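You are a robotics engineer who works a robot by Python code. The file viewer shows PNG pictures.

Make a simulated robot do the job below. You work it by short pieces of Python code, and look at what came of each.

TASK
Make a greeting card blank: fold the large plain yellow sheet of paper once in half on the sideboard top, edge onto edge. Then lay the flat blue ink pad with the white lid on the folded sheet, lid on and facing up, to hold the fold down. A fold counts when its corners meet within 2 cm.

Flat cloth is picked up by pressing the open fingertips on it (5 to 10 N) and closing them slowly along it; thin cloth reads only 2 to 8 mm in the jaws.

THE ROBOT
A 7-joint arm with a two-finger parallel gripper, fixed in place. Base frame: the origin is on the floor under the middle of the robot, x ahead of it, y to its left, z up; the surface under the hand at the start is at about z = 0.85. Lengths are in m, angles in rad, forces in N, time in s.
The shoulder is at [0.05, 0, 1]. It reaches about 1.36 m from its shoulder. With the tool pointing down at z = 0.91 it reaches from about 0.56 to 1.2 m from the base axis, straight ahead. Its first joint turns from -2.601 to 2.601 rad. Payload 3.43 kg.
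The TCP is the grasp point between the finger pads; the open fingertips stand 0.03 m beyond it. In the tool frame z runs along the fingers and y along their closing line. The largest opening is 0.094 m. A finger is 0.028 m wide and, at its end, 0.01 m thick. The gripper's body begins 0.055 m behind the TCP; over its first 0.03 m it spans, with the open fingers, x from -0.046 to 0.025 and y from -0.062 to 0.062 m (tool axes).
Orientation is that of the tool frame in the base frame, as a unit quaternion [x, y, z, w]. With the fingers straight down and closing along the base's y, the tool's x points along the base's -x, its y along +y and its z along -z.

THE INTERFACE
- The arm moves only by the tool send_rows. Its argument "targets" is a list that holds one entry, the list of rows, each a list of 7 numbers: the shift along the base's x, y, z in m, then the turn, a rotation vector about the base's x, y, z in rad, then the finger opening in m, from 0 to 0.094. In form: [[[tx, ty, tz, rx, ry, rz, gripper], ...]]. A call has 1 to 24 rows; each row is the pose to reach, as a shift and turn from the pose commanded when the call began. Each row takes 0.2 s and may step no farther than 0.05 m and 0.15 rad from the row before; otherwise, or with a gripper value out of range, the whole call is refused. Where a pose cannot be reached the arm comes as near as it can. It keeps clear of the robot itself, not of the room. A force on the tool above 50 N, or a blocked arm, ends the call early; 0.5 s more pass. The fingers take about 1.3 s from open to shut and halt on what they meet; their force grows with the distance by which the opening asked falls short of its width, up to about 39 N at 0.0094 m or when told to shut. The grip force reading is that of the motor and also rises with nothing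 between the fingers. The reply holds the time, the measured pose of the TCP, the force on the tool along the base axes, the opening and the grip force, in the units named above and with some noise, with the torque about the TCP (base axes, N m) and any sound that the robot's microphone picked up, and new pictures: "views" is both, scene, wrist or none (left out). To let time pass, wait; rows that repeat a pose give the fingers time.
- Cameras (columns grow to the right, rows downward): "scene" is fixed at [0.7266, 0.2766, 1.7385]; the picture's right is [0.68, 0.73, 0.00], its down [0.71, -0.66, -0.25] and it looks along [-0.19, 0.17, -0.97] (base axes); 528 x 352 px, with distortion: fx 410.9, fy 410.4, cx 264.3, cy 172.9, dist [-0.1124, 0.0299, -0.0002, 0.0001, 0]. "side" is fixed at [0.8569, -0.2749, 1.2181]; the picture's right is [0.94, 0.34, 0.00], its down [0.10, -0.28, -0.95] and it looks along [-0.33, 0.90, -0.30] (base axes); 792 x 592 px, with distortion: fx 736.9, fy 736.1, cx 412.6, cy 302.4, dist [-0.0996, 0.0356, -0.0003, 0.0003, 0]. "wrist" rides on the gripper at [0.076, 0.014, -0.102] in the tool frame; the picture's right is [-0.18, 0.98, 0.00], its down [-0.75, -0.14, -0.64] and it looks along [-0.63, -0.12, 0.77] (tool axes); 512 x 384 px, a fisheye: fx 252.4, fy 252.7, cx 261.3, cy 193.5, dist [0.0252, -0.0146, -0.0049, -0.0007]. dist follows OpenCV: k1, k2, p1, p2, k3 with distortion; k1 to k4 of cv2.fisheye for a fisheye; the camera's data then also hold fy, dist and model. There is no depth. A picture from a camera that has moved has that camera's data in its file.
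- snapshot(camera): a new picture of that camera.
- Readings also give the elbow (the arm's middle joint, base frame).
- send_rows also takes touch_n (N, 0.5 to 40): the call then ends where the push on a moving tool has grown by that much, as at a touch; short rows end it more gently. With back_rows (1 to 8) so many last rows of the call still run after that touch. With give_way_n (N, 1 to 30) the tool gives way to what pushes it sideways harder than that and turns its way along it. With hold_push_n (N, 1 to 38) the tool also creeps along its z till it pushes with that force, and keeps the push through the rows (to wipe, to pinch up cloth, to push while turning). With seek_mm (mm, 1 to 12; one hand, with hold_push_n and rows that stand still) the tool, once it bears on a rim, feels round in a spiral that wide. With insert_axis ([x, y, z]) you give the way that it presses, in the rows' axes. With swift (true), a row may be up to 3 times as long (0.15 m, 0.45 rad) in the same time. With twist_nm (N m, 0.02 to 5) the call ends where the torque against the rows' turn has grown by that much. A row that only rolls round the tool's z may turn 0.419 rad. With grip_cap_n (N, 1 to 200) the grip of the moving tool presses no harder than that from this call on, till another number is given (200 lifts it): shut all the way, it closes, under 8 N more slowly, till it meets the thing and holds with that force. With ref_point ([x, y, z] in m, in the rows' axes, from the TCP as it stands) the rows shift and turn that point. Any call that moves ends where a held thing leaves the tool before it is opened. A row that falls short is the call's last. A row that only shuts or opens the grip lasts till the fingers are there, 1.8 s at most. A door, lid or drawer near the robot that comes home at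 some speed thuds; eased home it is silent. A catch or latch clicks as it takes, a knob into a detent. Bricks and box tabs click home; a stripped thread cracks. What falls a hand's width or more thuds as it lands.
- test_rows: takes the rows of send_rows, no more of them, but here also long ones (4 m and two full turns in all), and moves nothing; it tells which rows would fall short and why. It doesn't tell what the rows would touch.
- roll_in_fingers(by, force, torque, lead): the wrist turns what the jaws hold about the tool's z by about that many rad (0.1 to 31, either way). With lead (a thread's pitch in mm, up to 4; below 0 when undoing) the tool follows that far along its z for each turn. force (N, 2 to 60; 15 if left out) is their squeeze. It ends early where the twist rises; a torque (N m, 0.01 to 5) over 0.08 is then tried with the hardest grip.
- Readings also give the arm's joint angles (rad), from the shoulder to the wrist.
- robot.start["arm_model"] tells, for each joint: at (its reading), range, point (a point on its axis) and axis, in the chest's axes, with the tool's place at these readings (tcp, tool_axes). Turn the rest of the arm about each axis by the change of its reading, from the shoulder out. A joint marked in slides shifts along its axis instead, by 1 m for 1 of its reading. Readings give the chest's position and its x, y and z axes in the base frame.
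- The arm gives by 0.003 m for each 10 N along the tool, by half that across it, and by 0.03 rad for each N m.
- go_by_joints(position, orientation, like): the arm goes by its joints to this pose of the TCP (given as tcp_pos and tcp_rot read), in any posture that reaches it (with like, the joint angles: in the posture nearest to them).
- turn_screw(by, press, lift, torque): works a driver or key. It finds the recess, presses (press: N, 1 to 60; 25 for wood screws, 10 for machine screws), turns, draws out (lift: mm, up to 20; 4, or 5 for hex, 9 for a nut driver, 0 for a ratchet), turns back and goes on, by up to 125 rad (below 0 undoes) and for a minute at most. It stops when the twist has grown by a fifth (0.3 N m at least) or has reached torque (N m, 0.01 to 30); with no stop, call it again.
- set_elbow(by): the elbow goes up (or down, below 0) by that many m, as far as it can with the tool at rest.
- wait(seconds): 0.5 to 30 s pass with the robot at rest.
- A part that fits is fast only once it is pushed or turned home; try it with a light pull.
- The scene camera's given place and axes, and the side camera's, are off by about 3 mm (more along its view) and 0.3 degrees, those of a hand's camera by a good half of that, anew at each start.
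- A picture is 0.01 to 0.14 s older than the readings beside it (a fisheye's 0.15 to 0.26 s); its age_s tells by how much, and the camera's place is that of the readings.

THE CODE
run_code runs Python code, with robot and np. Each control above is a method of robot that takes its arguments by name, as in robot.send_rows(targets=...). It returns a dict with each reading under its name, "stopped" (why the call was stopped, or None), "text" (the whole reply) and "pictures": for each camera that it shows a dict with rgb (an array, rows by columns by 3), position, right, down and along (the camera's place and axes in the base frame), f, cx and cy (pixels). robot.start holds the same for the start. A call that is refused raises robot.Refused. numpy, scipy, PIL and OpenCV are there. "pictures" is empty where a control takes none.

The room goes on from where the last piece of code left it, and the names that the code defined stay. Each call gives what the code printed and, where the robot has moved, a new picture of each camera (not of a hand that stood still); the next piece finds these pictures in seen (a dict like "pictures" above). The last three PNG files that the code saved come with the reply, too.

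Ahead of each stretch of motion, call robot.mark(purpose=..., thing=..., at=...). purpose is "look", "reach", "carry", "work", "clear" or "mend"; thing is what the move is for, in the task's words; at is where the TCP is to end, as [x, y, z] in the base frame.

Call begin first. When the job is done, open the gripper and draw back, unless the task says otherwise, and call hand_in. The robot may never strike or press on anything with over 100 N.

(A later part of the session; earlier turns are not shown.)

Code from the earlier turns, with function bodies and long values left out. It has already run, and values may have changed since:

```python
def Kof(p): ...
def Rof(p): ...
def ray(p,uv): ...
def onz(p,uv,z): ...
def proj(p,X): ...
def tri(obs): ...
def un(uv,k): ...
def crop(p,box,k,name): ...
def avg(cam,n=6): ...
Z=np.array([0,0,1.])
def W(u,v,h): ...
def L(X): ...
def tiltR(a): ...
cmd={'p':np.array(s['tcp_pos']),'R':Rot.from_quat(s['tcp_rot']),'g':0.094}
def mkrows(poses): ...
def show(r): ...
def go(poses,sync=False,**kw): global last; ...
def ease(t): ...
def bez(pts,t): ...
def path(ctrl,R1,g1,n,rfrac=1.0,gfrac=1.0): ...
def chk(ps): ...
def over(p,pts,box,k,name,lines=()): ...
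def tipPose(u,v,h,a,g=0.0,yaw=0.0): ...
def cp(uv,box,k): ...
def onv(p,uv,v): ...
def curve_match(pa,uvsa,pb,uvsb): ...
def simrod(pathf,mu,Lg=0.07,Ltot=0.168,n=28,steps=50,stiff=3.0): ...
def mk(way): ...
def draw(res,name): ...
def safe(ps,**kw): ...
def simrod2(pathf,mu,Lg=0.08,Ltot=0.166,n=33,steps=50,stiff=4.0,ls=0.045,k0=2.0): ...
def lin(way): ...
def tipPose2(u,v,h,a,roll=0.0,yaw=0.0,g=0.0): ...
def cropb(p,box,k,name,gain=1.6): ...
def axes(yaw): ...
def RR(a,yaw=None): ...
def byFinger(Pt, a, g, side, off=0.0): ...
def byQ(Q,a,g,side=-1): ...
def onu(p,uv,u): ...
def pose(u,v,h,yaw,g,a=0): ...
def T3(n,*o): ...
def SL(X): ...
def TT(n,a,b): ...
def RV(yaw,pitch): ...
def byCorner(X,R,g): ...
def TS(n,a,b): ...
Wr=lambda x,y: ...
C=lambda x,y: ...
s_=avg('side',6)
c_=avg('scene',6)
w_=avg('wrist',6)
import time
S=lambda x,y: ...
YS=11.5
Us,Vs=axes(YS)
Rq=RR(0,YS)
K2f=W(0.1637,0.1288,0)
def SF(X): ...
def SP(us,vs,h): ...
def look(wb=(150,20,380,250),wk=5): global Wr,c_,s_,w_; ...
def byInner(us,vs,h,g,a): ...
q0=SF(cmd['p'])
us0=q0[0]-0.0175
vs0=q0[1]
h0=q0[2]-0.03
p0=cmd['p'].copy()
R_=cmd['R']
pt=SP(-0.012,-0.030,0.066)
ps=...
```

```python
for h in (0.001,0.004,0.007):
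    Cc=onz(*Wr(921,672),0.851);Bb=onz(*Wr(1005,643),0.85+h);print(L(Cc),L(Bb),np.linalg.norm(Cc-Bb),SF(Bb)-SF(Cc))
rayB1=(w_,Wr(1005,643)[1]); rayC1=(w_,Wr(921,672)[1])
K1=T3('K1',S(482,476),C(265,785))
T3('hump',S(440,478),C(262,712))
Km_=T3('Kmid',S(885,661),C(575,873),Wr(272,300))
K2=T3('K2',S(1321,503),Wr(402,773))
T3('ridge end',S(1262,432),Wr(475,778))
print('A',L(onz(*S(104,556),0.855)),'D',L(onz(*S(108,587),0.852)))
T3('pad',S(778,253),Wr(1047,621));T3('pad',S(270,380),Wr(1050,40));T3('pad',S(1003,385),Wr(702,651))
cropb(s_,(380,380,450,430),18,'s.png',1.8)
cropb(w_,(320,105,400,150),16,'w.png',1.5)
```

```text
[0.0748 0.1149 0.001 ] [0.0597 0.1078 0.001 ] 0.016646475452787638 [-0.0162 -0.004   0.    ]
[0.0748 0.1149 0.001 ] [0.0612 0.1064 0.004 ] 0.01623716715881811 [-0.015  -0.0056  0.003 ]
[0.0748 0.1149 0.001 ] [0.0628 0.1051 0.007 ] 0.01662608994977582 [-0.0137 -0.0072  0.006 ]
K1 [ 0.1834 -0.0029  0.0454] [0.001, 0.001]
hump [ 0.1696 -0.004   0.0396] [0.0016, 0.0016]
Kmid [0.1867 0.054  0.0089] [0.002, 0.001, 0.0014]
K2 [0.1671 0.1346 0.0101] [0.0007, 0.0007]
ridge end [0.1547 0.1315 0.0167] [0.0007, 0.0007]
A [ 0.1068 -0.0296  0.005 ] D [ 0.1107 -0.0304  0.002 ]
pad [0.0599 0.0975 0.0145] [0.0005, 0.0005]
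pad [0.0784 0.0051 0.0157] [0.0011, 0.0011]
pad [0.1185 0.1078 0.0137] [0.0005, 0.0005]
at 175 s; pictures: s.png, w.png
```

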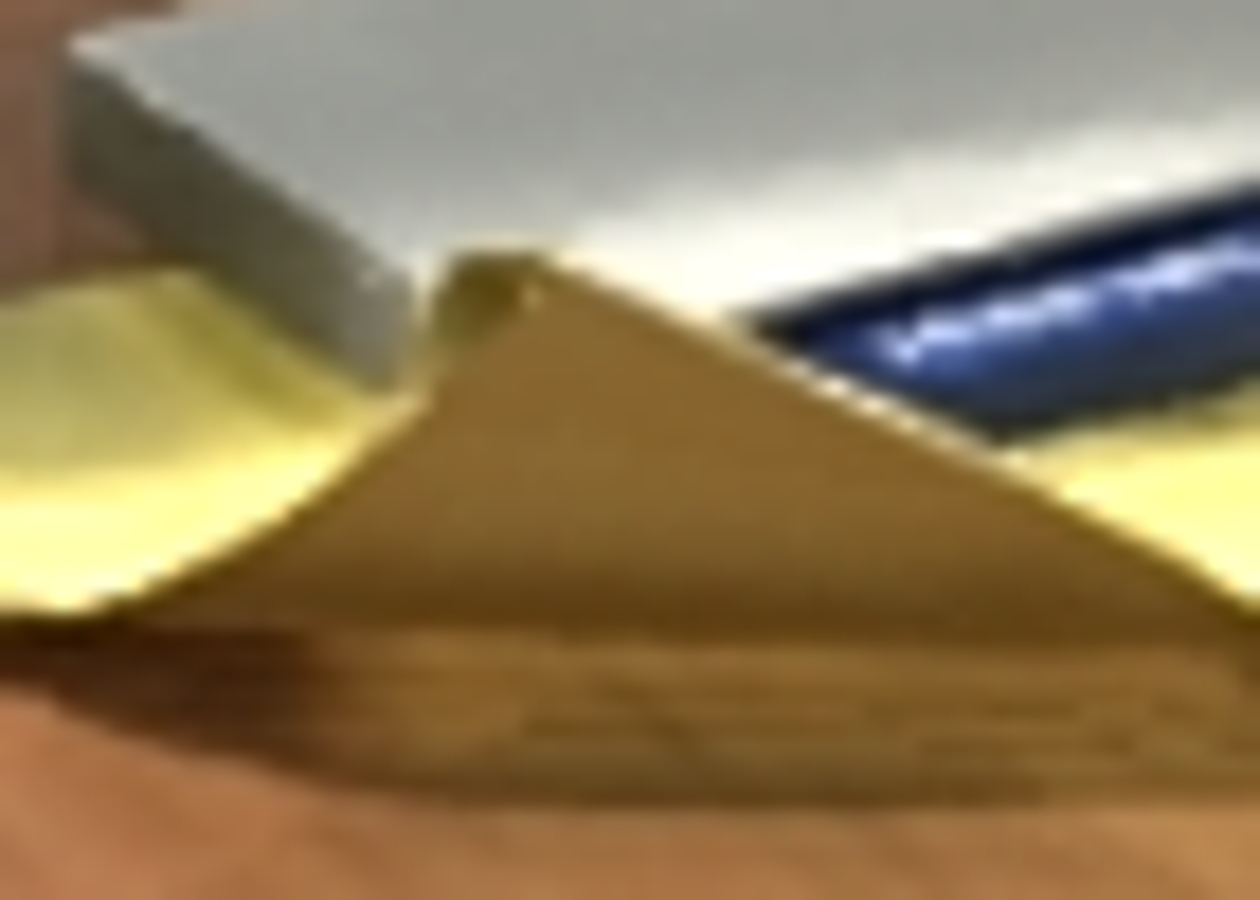

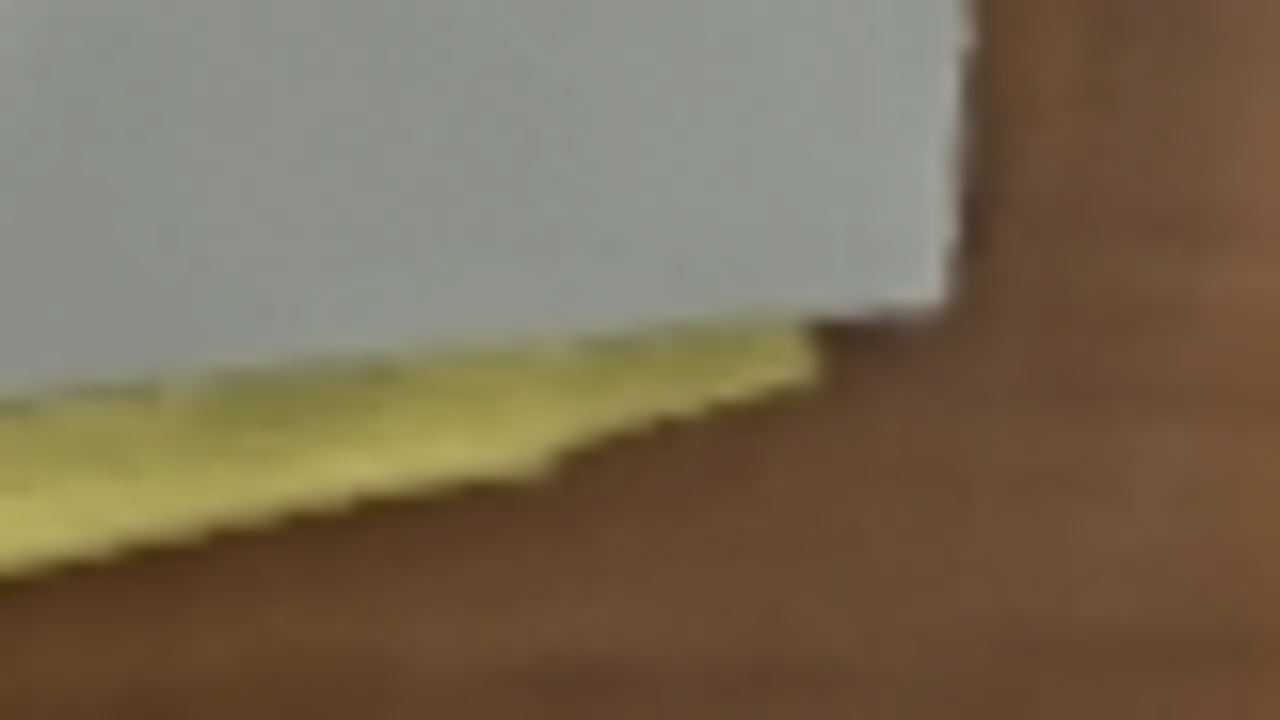

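```python
P=lambda u,v,h: W(u,v,h+0.03)
robot.mark(purpose='work',thing='yellow sheet of paper',at=[float(x) for x in P(0.193,-0.004,0.012)])
ps=path([P(0.163,0.06,0.072),P(0.169,0.012,0.070),P(0.174,0.006,0.053)],Rq,0.0,6,gfrac=0.5)
ps+=[(P(*q),Rq,0.0) for q in ((0.178,0.0045,0.046),(0.182,0.003,0.039),(0.1855,0.001,0.032),(0.189,-0.001,0.025),(0.1915,-0.0025,0.019),(0.193,-0.004,0.014),(0.193,-0.004,0.012))]
r=safe(ps)
time.sleep(0.7)
look(wb=(170,30,430,250),wk=5)
```

```text
max step 0.02735654574356253 0.0
t 177.7 stop None tcp [0.6166, 0.3832, 0.8912] tipL [ 0.1931 -0.0042  0.0112] F [0.5, 0.1, -0.2] T [0.03, -0.01, -0.02] w 0.0 gf 27.6 q [-0.593, 1.703, 0.096, 0.096, 0.0, -1.703, -0.34]
at 178 s; pictures: scene, wrist, side, s.png, w.png, c.png
```

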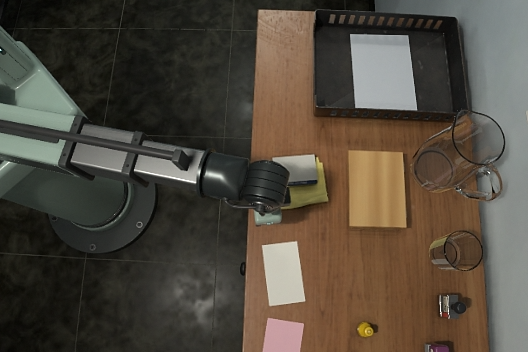

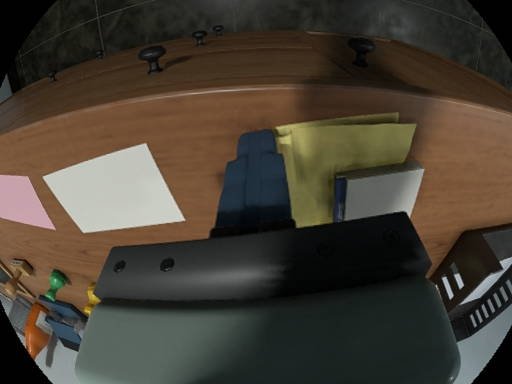

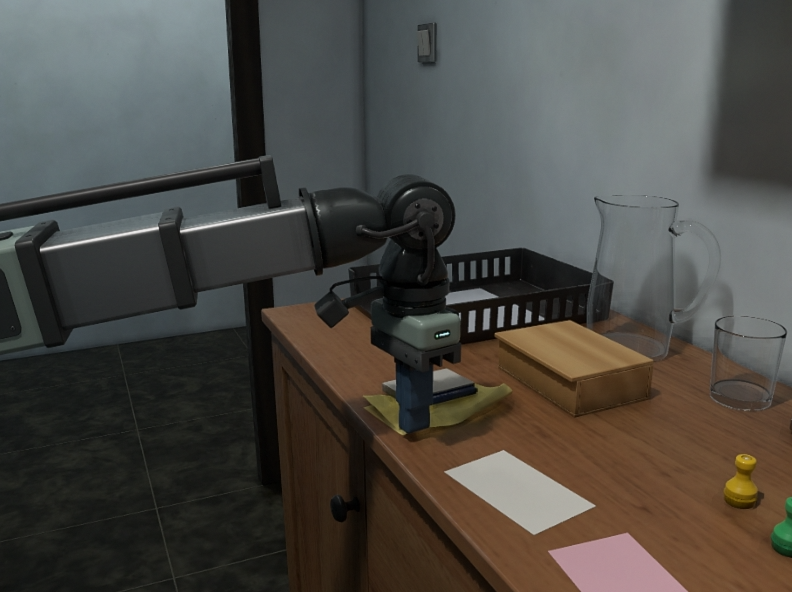

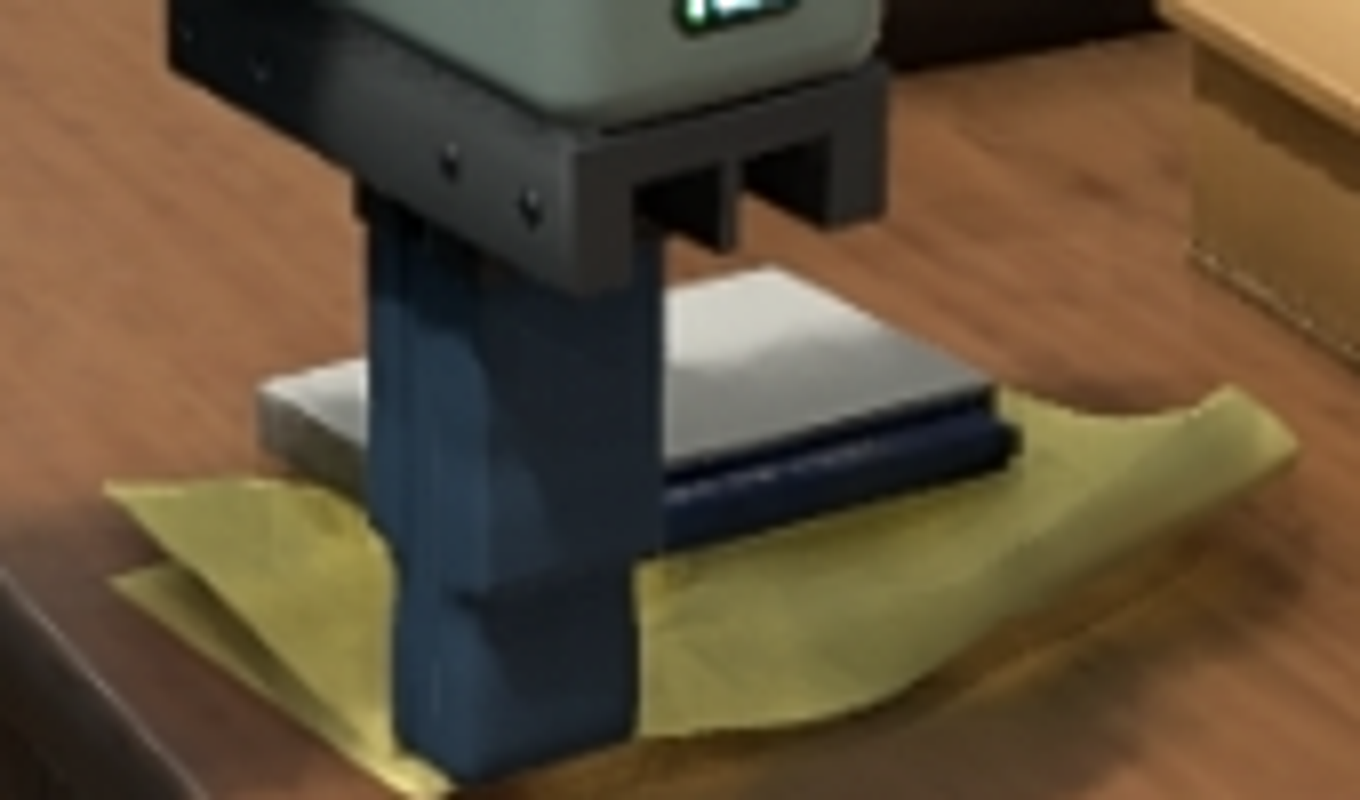

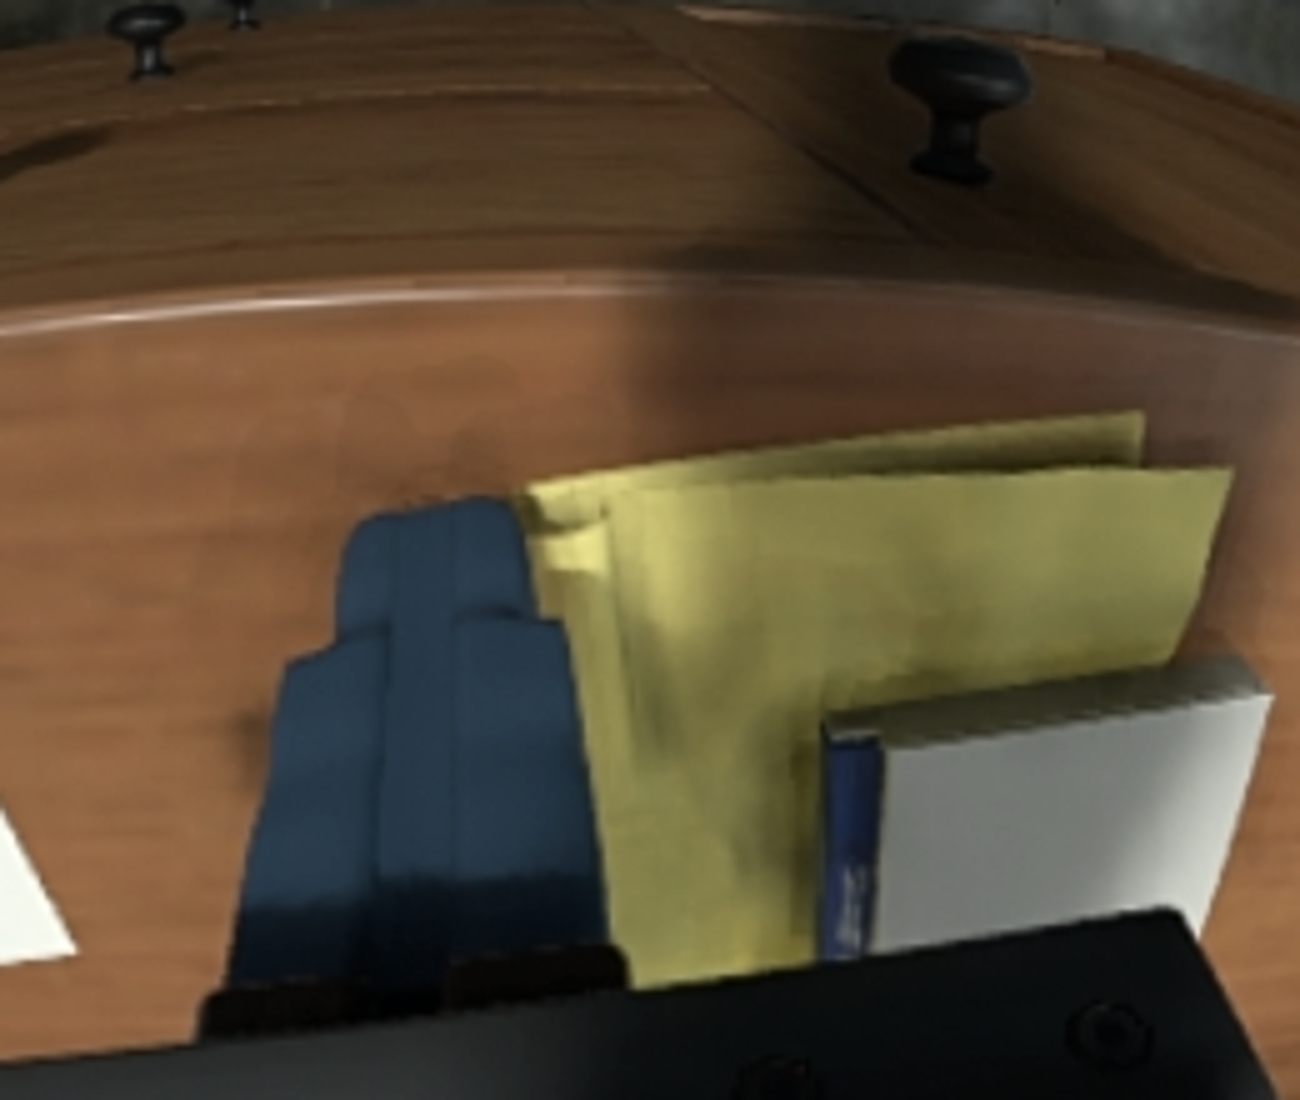

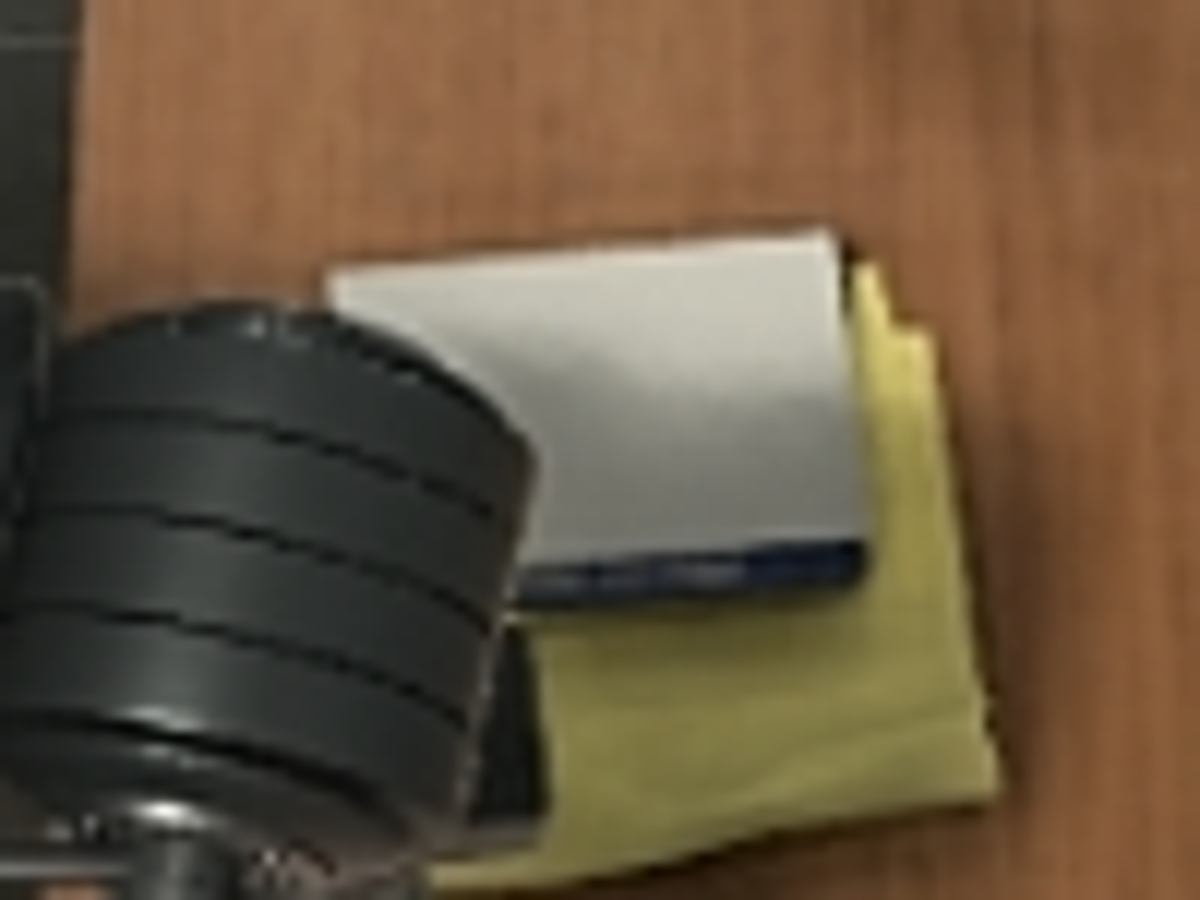

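```python
Aa=T3('A',S(101,485),Wr(1234,467))
Dd=T3('D',S(107,581),Wr(1144,410))
print('AD',np.linalg.norm(Aa-Dd),SF(Aa)-SF(Dd))
K2=T3('K2',S(1300,447),C(998,792))
T3('ridge end',S(1232,383),C(982,700))
Cc=onz(*C(932,330),0.851)
for h in (0.002,0.005,0.008): 
    Bb=onz(*C(875,260),0.85+h);print('B',L(Bb),np.linalg.norm(Bb-Cc),SF(Bb)-SF(Cc))
cropb(s_,(380,405,440,450),20,'s.png',2.0)
cropb(w_,(255,110,315,170),16,'w.png',1.3)
for q in ((607,520),(610,490),(527,490),(535,545)): print(q,[L(onz(*Wr(*q),0.85+h)) for h in (0.002,0.010)])
```

```text
A [ 0.0972 -0.0278  0.0115] [0.0011, 0.0011]
D [ 0.1062 -0.0301  0.0006] [0.001, 0.001]
AD 0.014299044248851525 [-0.0084  0.004   0.0109]
K2 [0.1687 0.1284 0.0211] [0.0017, 0.0017]
ridge end [0.1535 0.1247 0.0256] [0.0024, 0.0024]
B [0.0641 0.1012 0.002 ] 0.01703839920448651 [-0.0145 -0.0089  0.001 ]
B [0.0651 0.1009 0.005 ] 0.01703031536093709 [-0.0136 -0.0094  0.004 ]
B [0.066  0.1006 0.008 ] 0.017600642660107645 [-0.0127 -0.0099  0.007 ]
(607, 520) [array([ 0.1765, -0.0106,  0.002 ]), array([ 0.1776, -0.0145,  0.01  ])]
(610, 490) [array([ 0.1764, -0.0147,  0.002 ]), array([ 0.1775, -0.0184,  0.01  ])]
(527, 490) [array([ 0.1867, -0.0144,  0.002 ]), array([ 0.1872, -0.0181,  0.01  ])]
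(535, 545) [array([ 0.1853, -0.0068,  0.002 ]), array([ 0.1859, -0.0109,  0.01  ])]
at 178 s; pictures: s.png, w.png
```

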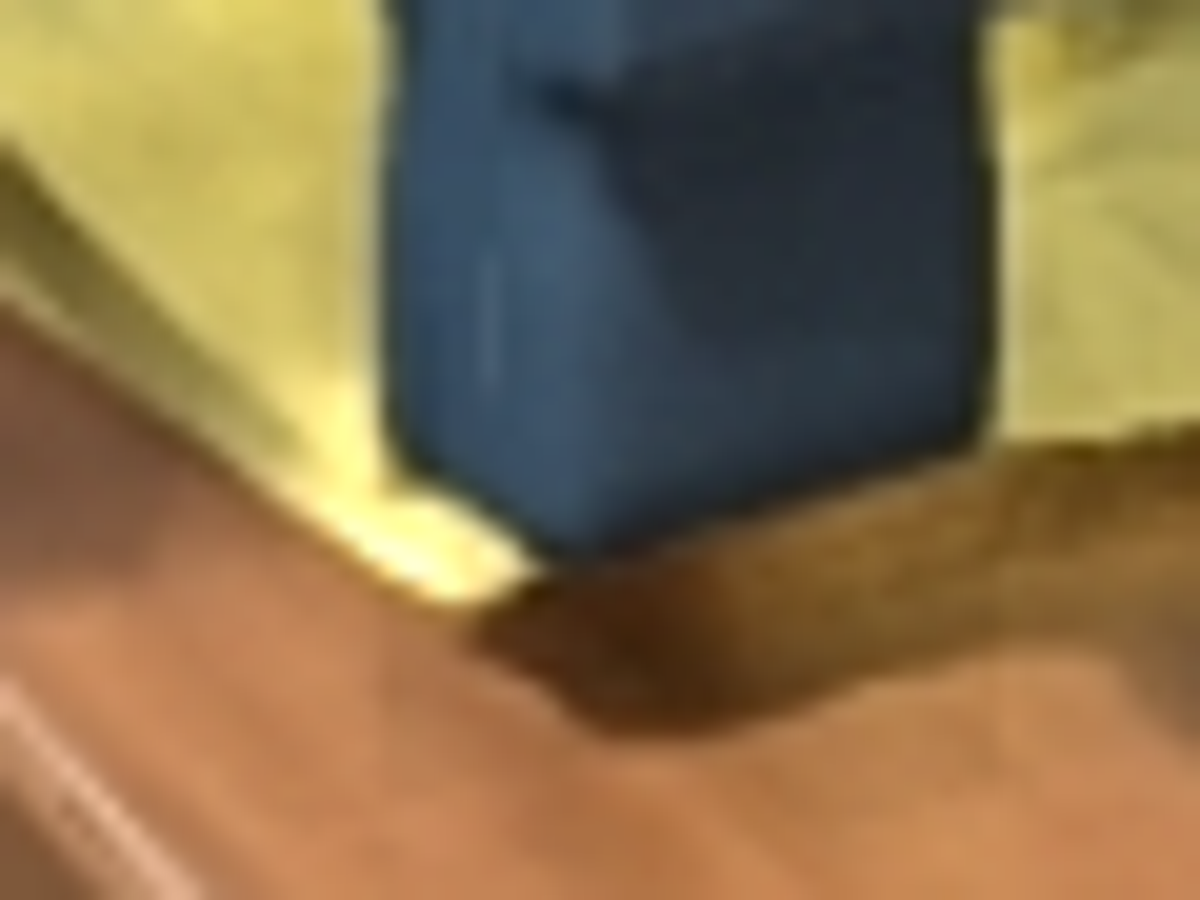

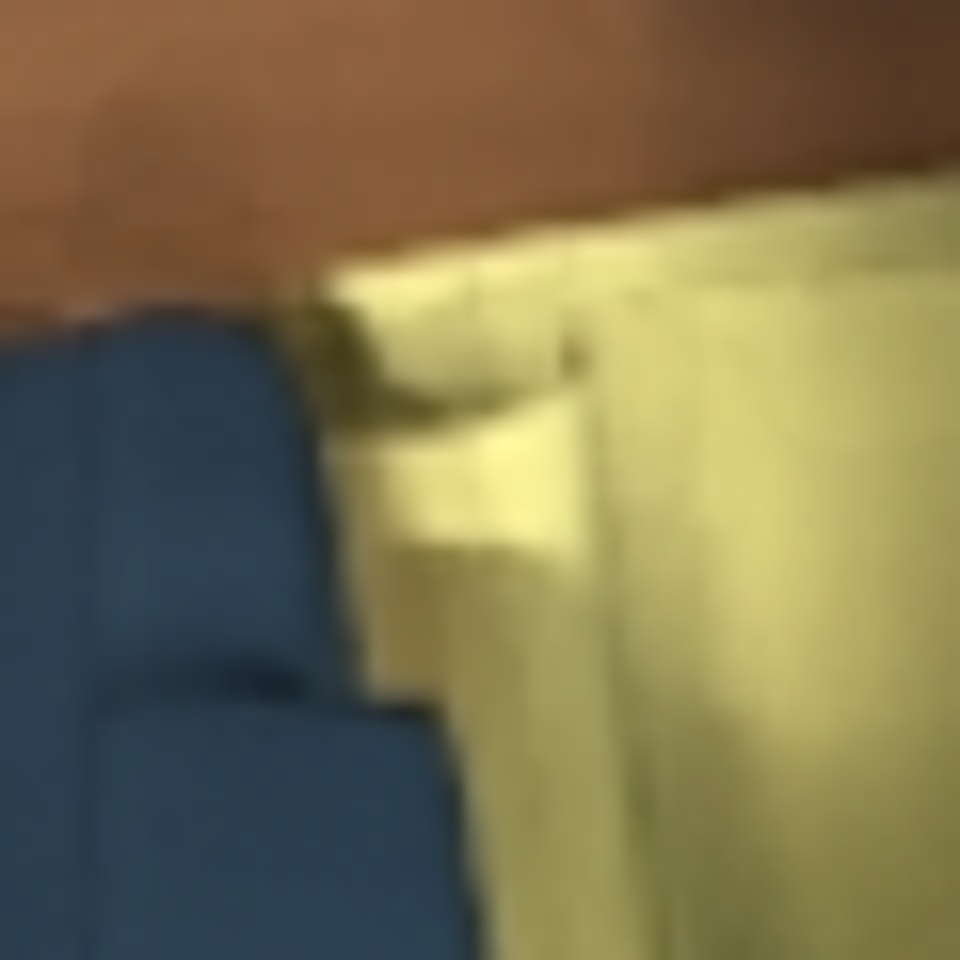

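```python
robot.mark(purpose='clear',thing='yellow sheet of paper',at=[float(x) for x in P(0.183,0.006,0.06)])
ps=[(P(*q),Rq,0.0) for q in ((0.193,-0.004,0.015),(0.1915,-0.0025,0.021),(0.189,-0.001,0.029),(0.186,0.001,0.038),(0.184,0.003,0.047),(0.183,0.005,0.056),(0.183,0.006,0.060))]
r=safe(ps)
time.sleep(0.7)
look(wb=(170,30,430,250),wk=5)
```

```text
max step 0.009695359714832532 0.0
t 179.4 stop None tcp [0.6193, 0.3975, 0.9386] tipL [0.1842 0.0074 0.0586] F [0.1, 0.0, 0.1] T [0.04, 0.0, -0.03] w 0.0 gf 27.5 q [-0.609, 1.768, 0.103, 0.103, 0.0, -1.768, -0.325]
at 179 s; pictures: scene, wrist, side, s.png, w.png, c.png
```

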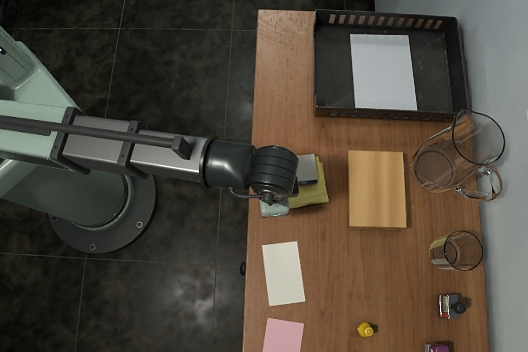

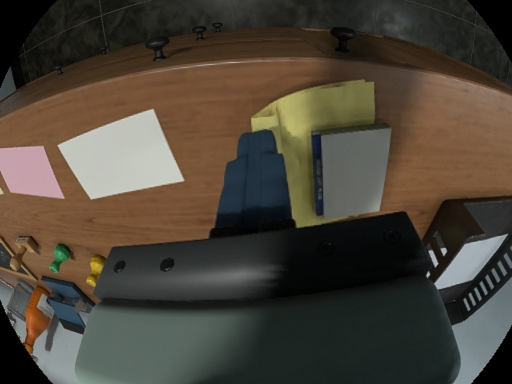

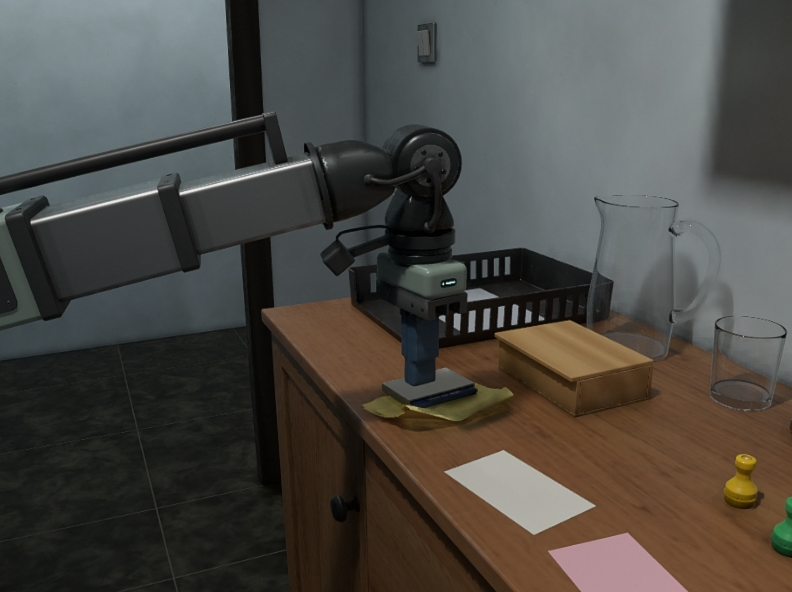

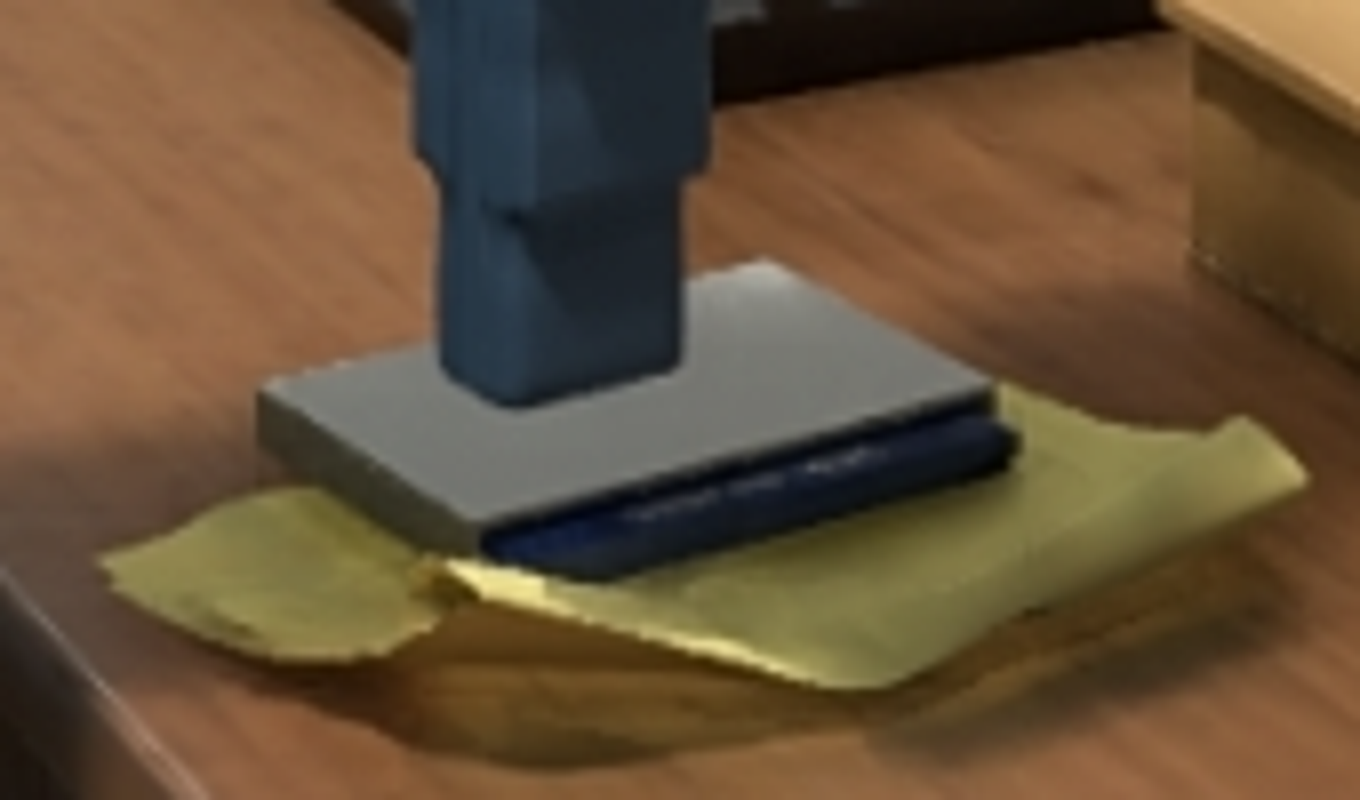

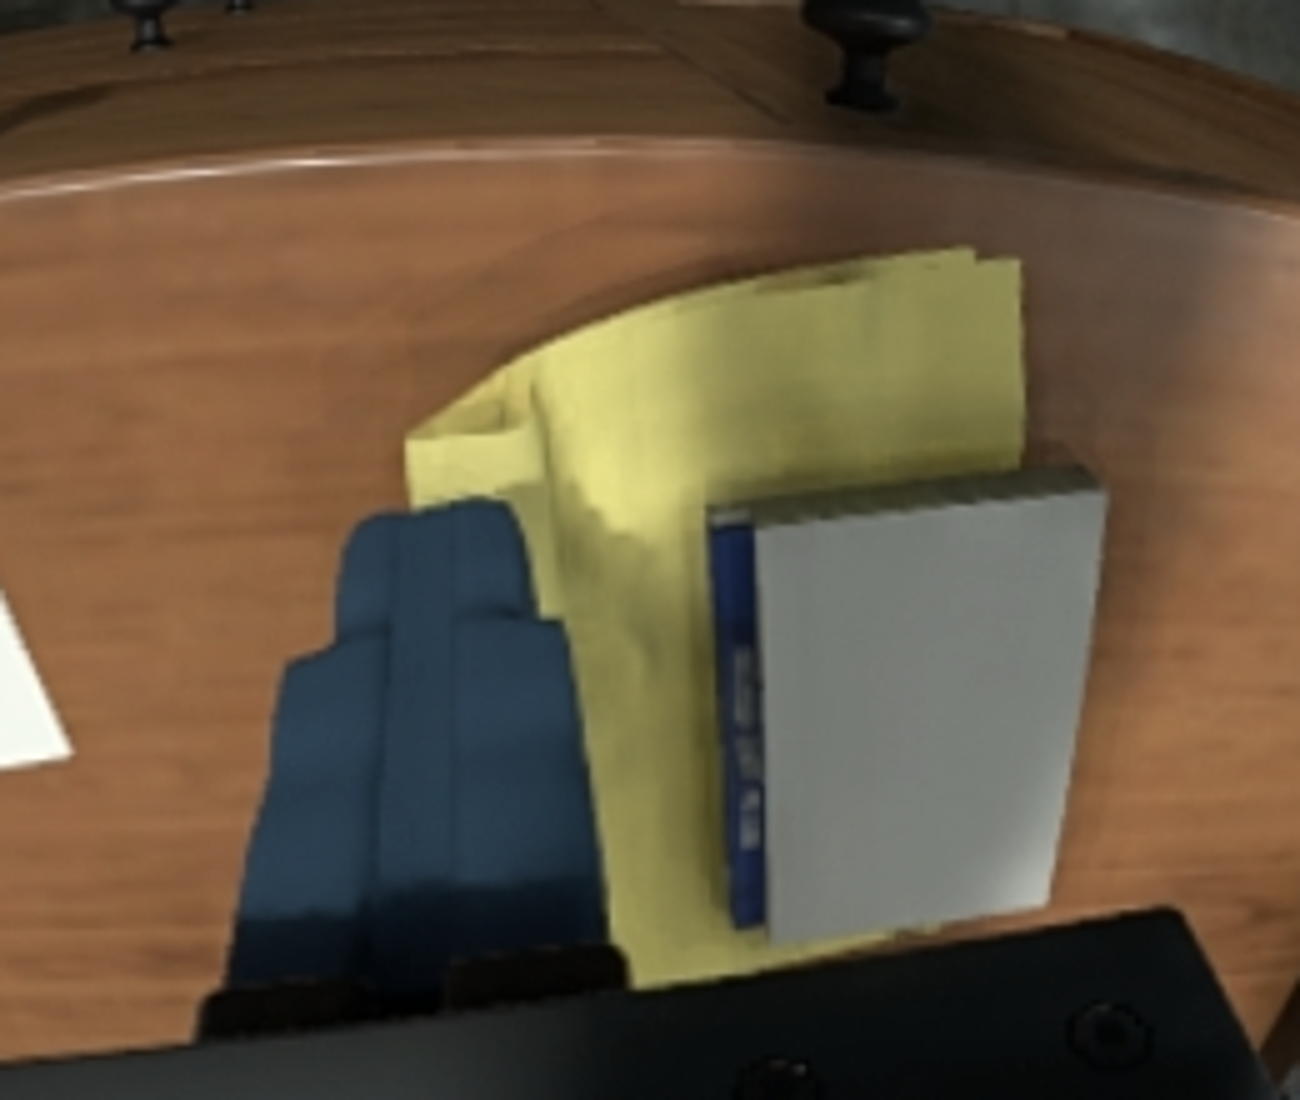

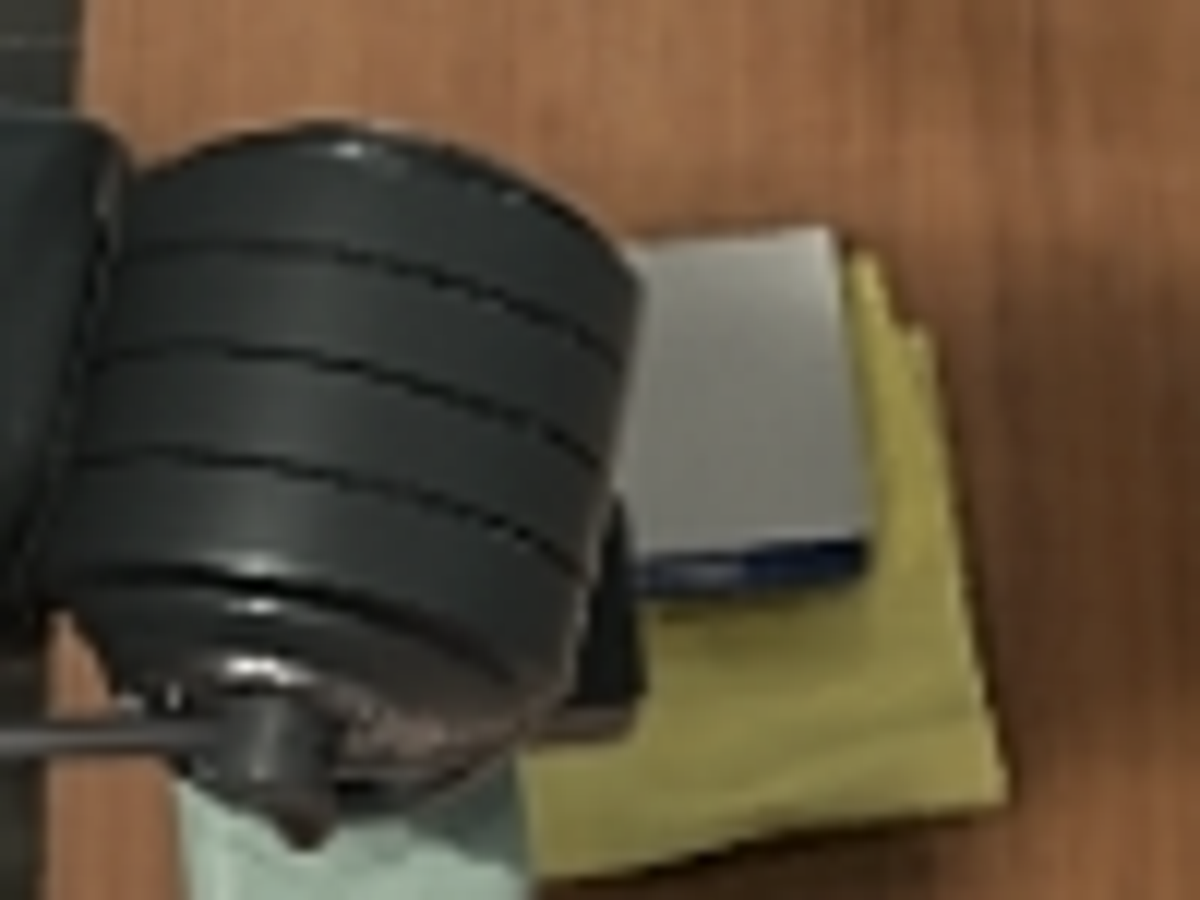

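```python
Aa=T3('A',S(95,559),Wr(1020,260))
Dd=T3('D',S(104,582),Wr(974,247))
print('AD',np.linalg.norm(Aa-Dd),SF(Aa)-SF(Dd))
K1=T3('K1',S(480,598),Wr(406,437))
T3('hump',S(440,558),Wr(500,432))
T3('hump2',S(420,555),Wr(535,425))
K2=T3('K2',S(1311,478),C(1006,800))
T3('ridge end',S(1245,415),C(988,708))
Cc=onz(*C(928,325),0.851)
for h in (0.002,0.005,0.008): 
    Bb=onz(*C(873,252),0.85+h);print('B',L(Bb),np.linalg.norm(Bb-Cc),SF(Bb)-SF(Cc))
T3('pad',S(768,259),Wr(1049,903),C(831,226));T3('pad',S(257,390),Wr(1106,489));T3('pad',S(482,521),Wr(755,528))
cropb(s_,(385,390,435,425),24,'s.png',2.2)
cropb(w_,(240,85,300,140),18,'w.png',1.2)
```

```text
A [ 0.0943 -0.0268 -0.0014] [0.0001, 0.0001]
D [ 0.1029 -0.0281 -0.001 ] [0.0003, 0.0003]
AD 0.008701700308387987 [-0.0082  0.0029 -0.0004]
K1 [ 0.1913 -0.0042  0.0319] [0.0011, 0.0011]
hump [ 0.1787 -0.005   0.0322] [0.0009, 0.0009]
hump2 [ 0.1739 -0.0058  0.0308] [0.0011, 0.0011]
K2 [0.1689 0.1306 0.016 ] [0.0015, 0.0015]
ridge end [0.1538 0.1267 0.0204] [0.0026, 0.0026]
B [0.0626 0.1008 0.002 ] 0.017282524407428567 [-0.0151 -0.0084  0.001 ]
B [0.0635 0.1005 0.005 ] 0.017228601517355453 [-0.0142 -0.0089  0.004 ]
B [0.0645 0.1001 0.008 ] 0.017748467293718678 [-0.0133 -0.0094  0.007 ]
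pad [0.0634 0.0933 0.0178] [0.0024, 0.0027, 0.0022]
pad [0.0764 0.0057 0.0132] [0.0008, 0.0008]
pad [0.1373 0.017  0.0157] [0.0003, 0.0003]
at 179 s; pictures: s.png, w.png
```

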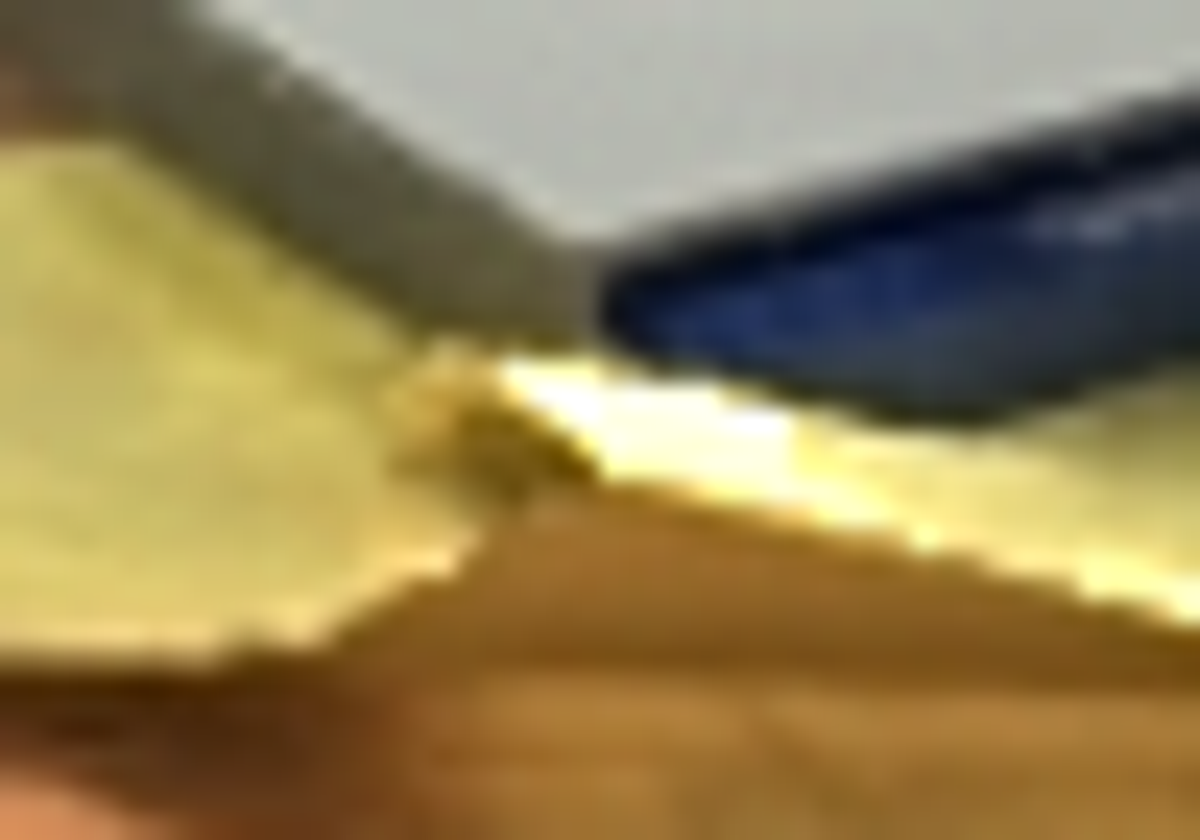

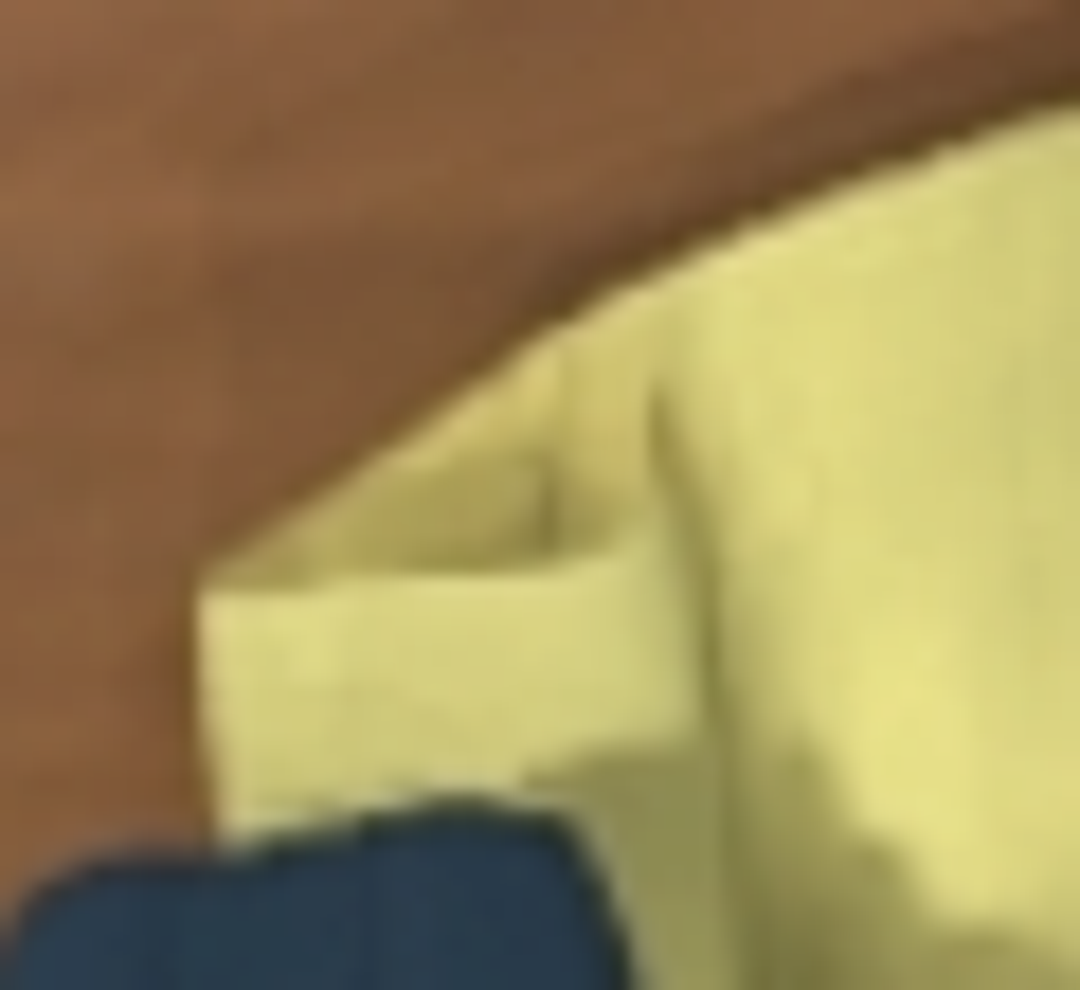

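```python
R0q=RR(0,0); g=0.057
robot.mark(purpose='mend',thing='yellow sheet of paper',at=[float(x) for x in P(0.194-g/2,-0.008,0.003)])
ps=[]
for t in (0.2,0.45,0.7,0.9,1.0):
    gg=g*min(1,t*1.15)
    ps.append((P(0.184+(0.187-g/2-0.184)*t,0.006-0.008*t,0.060-0.017*t),RR(0,YS*(1-t)),gg))
ps+=[(P(u-g/2,v,h),R0q,g) for u,v,h in ((0.187,-0.002,0.038),(0.1875,-0.003,0.032),(0.1895,-0.0045,0.026),(0.1915,-0.006,0.020),(0.193,-0.007,0.014),(0.194,-0.008,0.009),(0.194,-0.008,0.007))]
r=safe(ps)
time.sleep(0.5)
def look(wb=(150,20,380,250),wk=5,sb=(350,345,520,445)):
    global s_,c_,w_,Wr,S
    s_=avg('side',6); c_=avg('scene',6); w_=avg('wrist',6)
    cropb(s_,sb,8,'s.png',1.6)
    cropb(w_,wb,wk,'w.png',1.2)
    cropb(c_,(245,135,345,210),12,'c.png',1.2)
    Wr=lambda x,y:(w_,cp((x,y),wb[:2],wk))
    S=lambda x,y:(s_,cp((x,y),sb[:2],8))
look(wb=(170,70,420,230),wk=5)
```

```text
max step 0.007918530482356032 0.05017821599483707
t 182.2 stop None tcp [0.5962, 0.4009, 0.8862] tipL [ 0.1663 -0.0076  0.0062] F [0.1, 0.2, -0.2] T [0.0, -0.01, -0.02] w 0.0573 gf 0.0 q [-0.634, 1.696, 0.091, 0.091, -0.002, -1.698, -0.099]
at 182 s; pictures: scene, wrist, side, s.png, w.png, c.png
```

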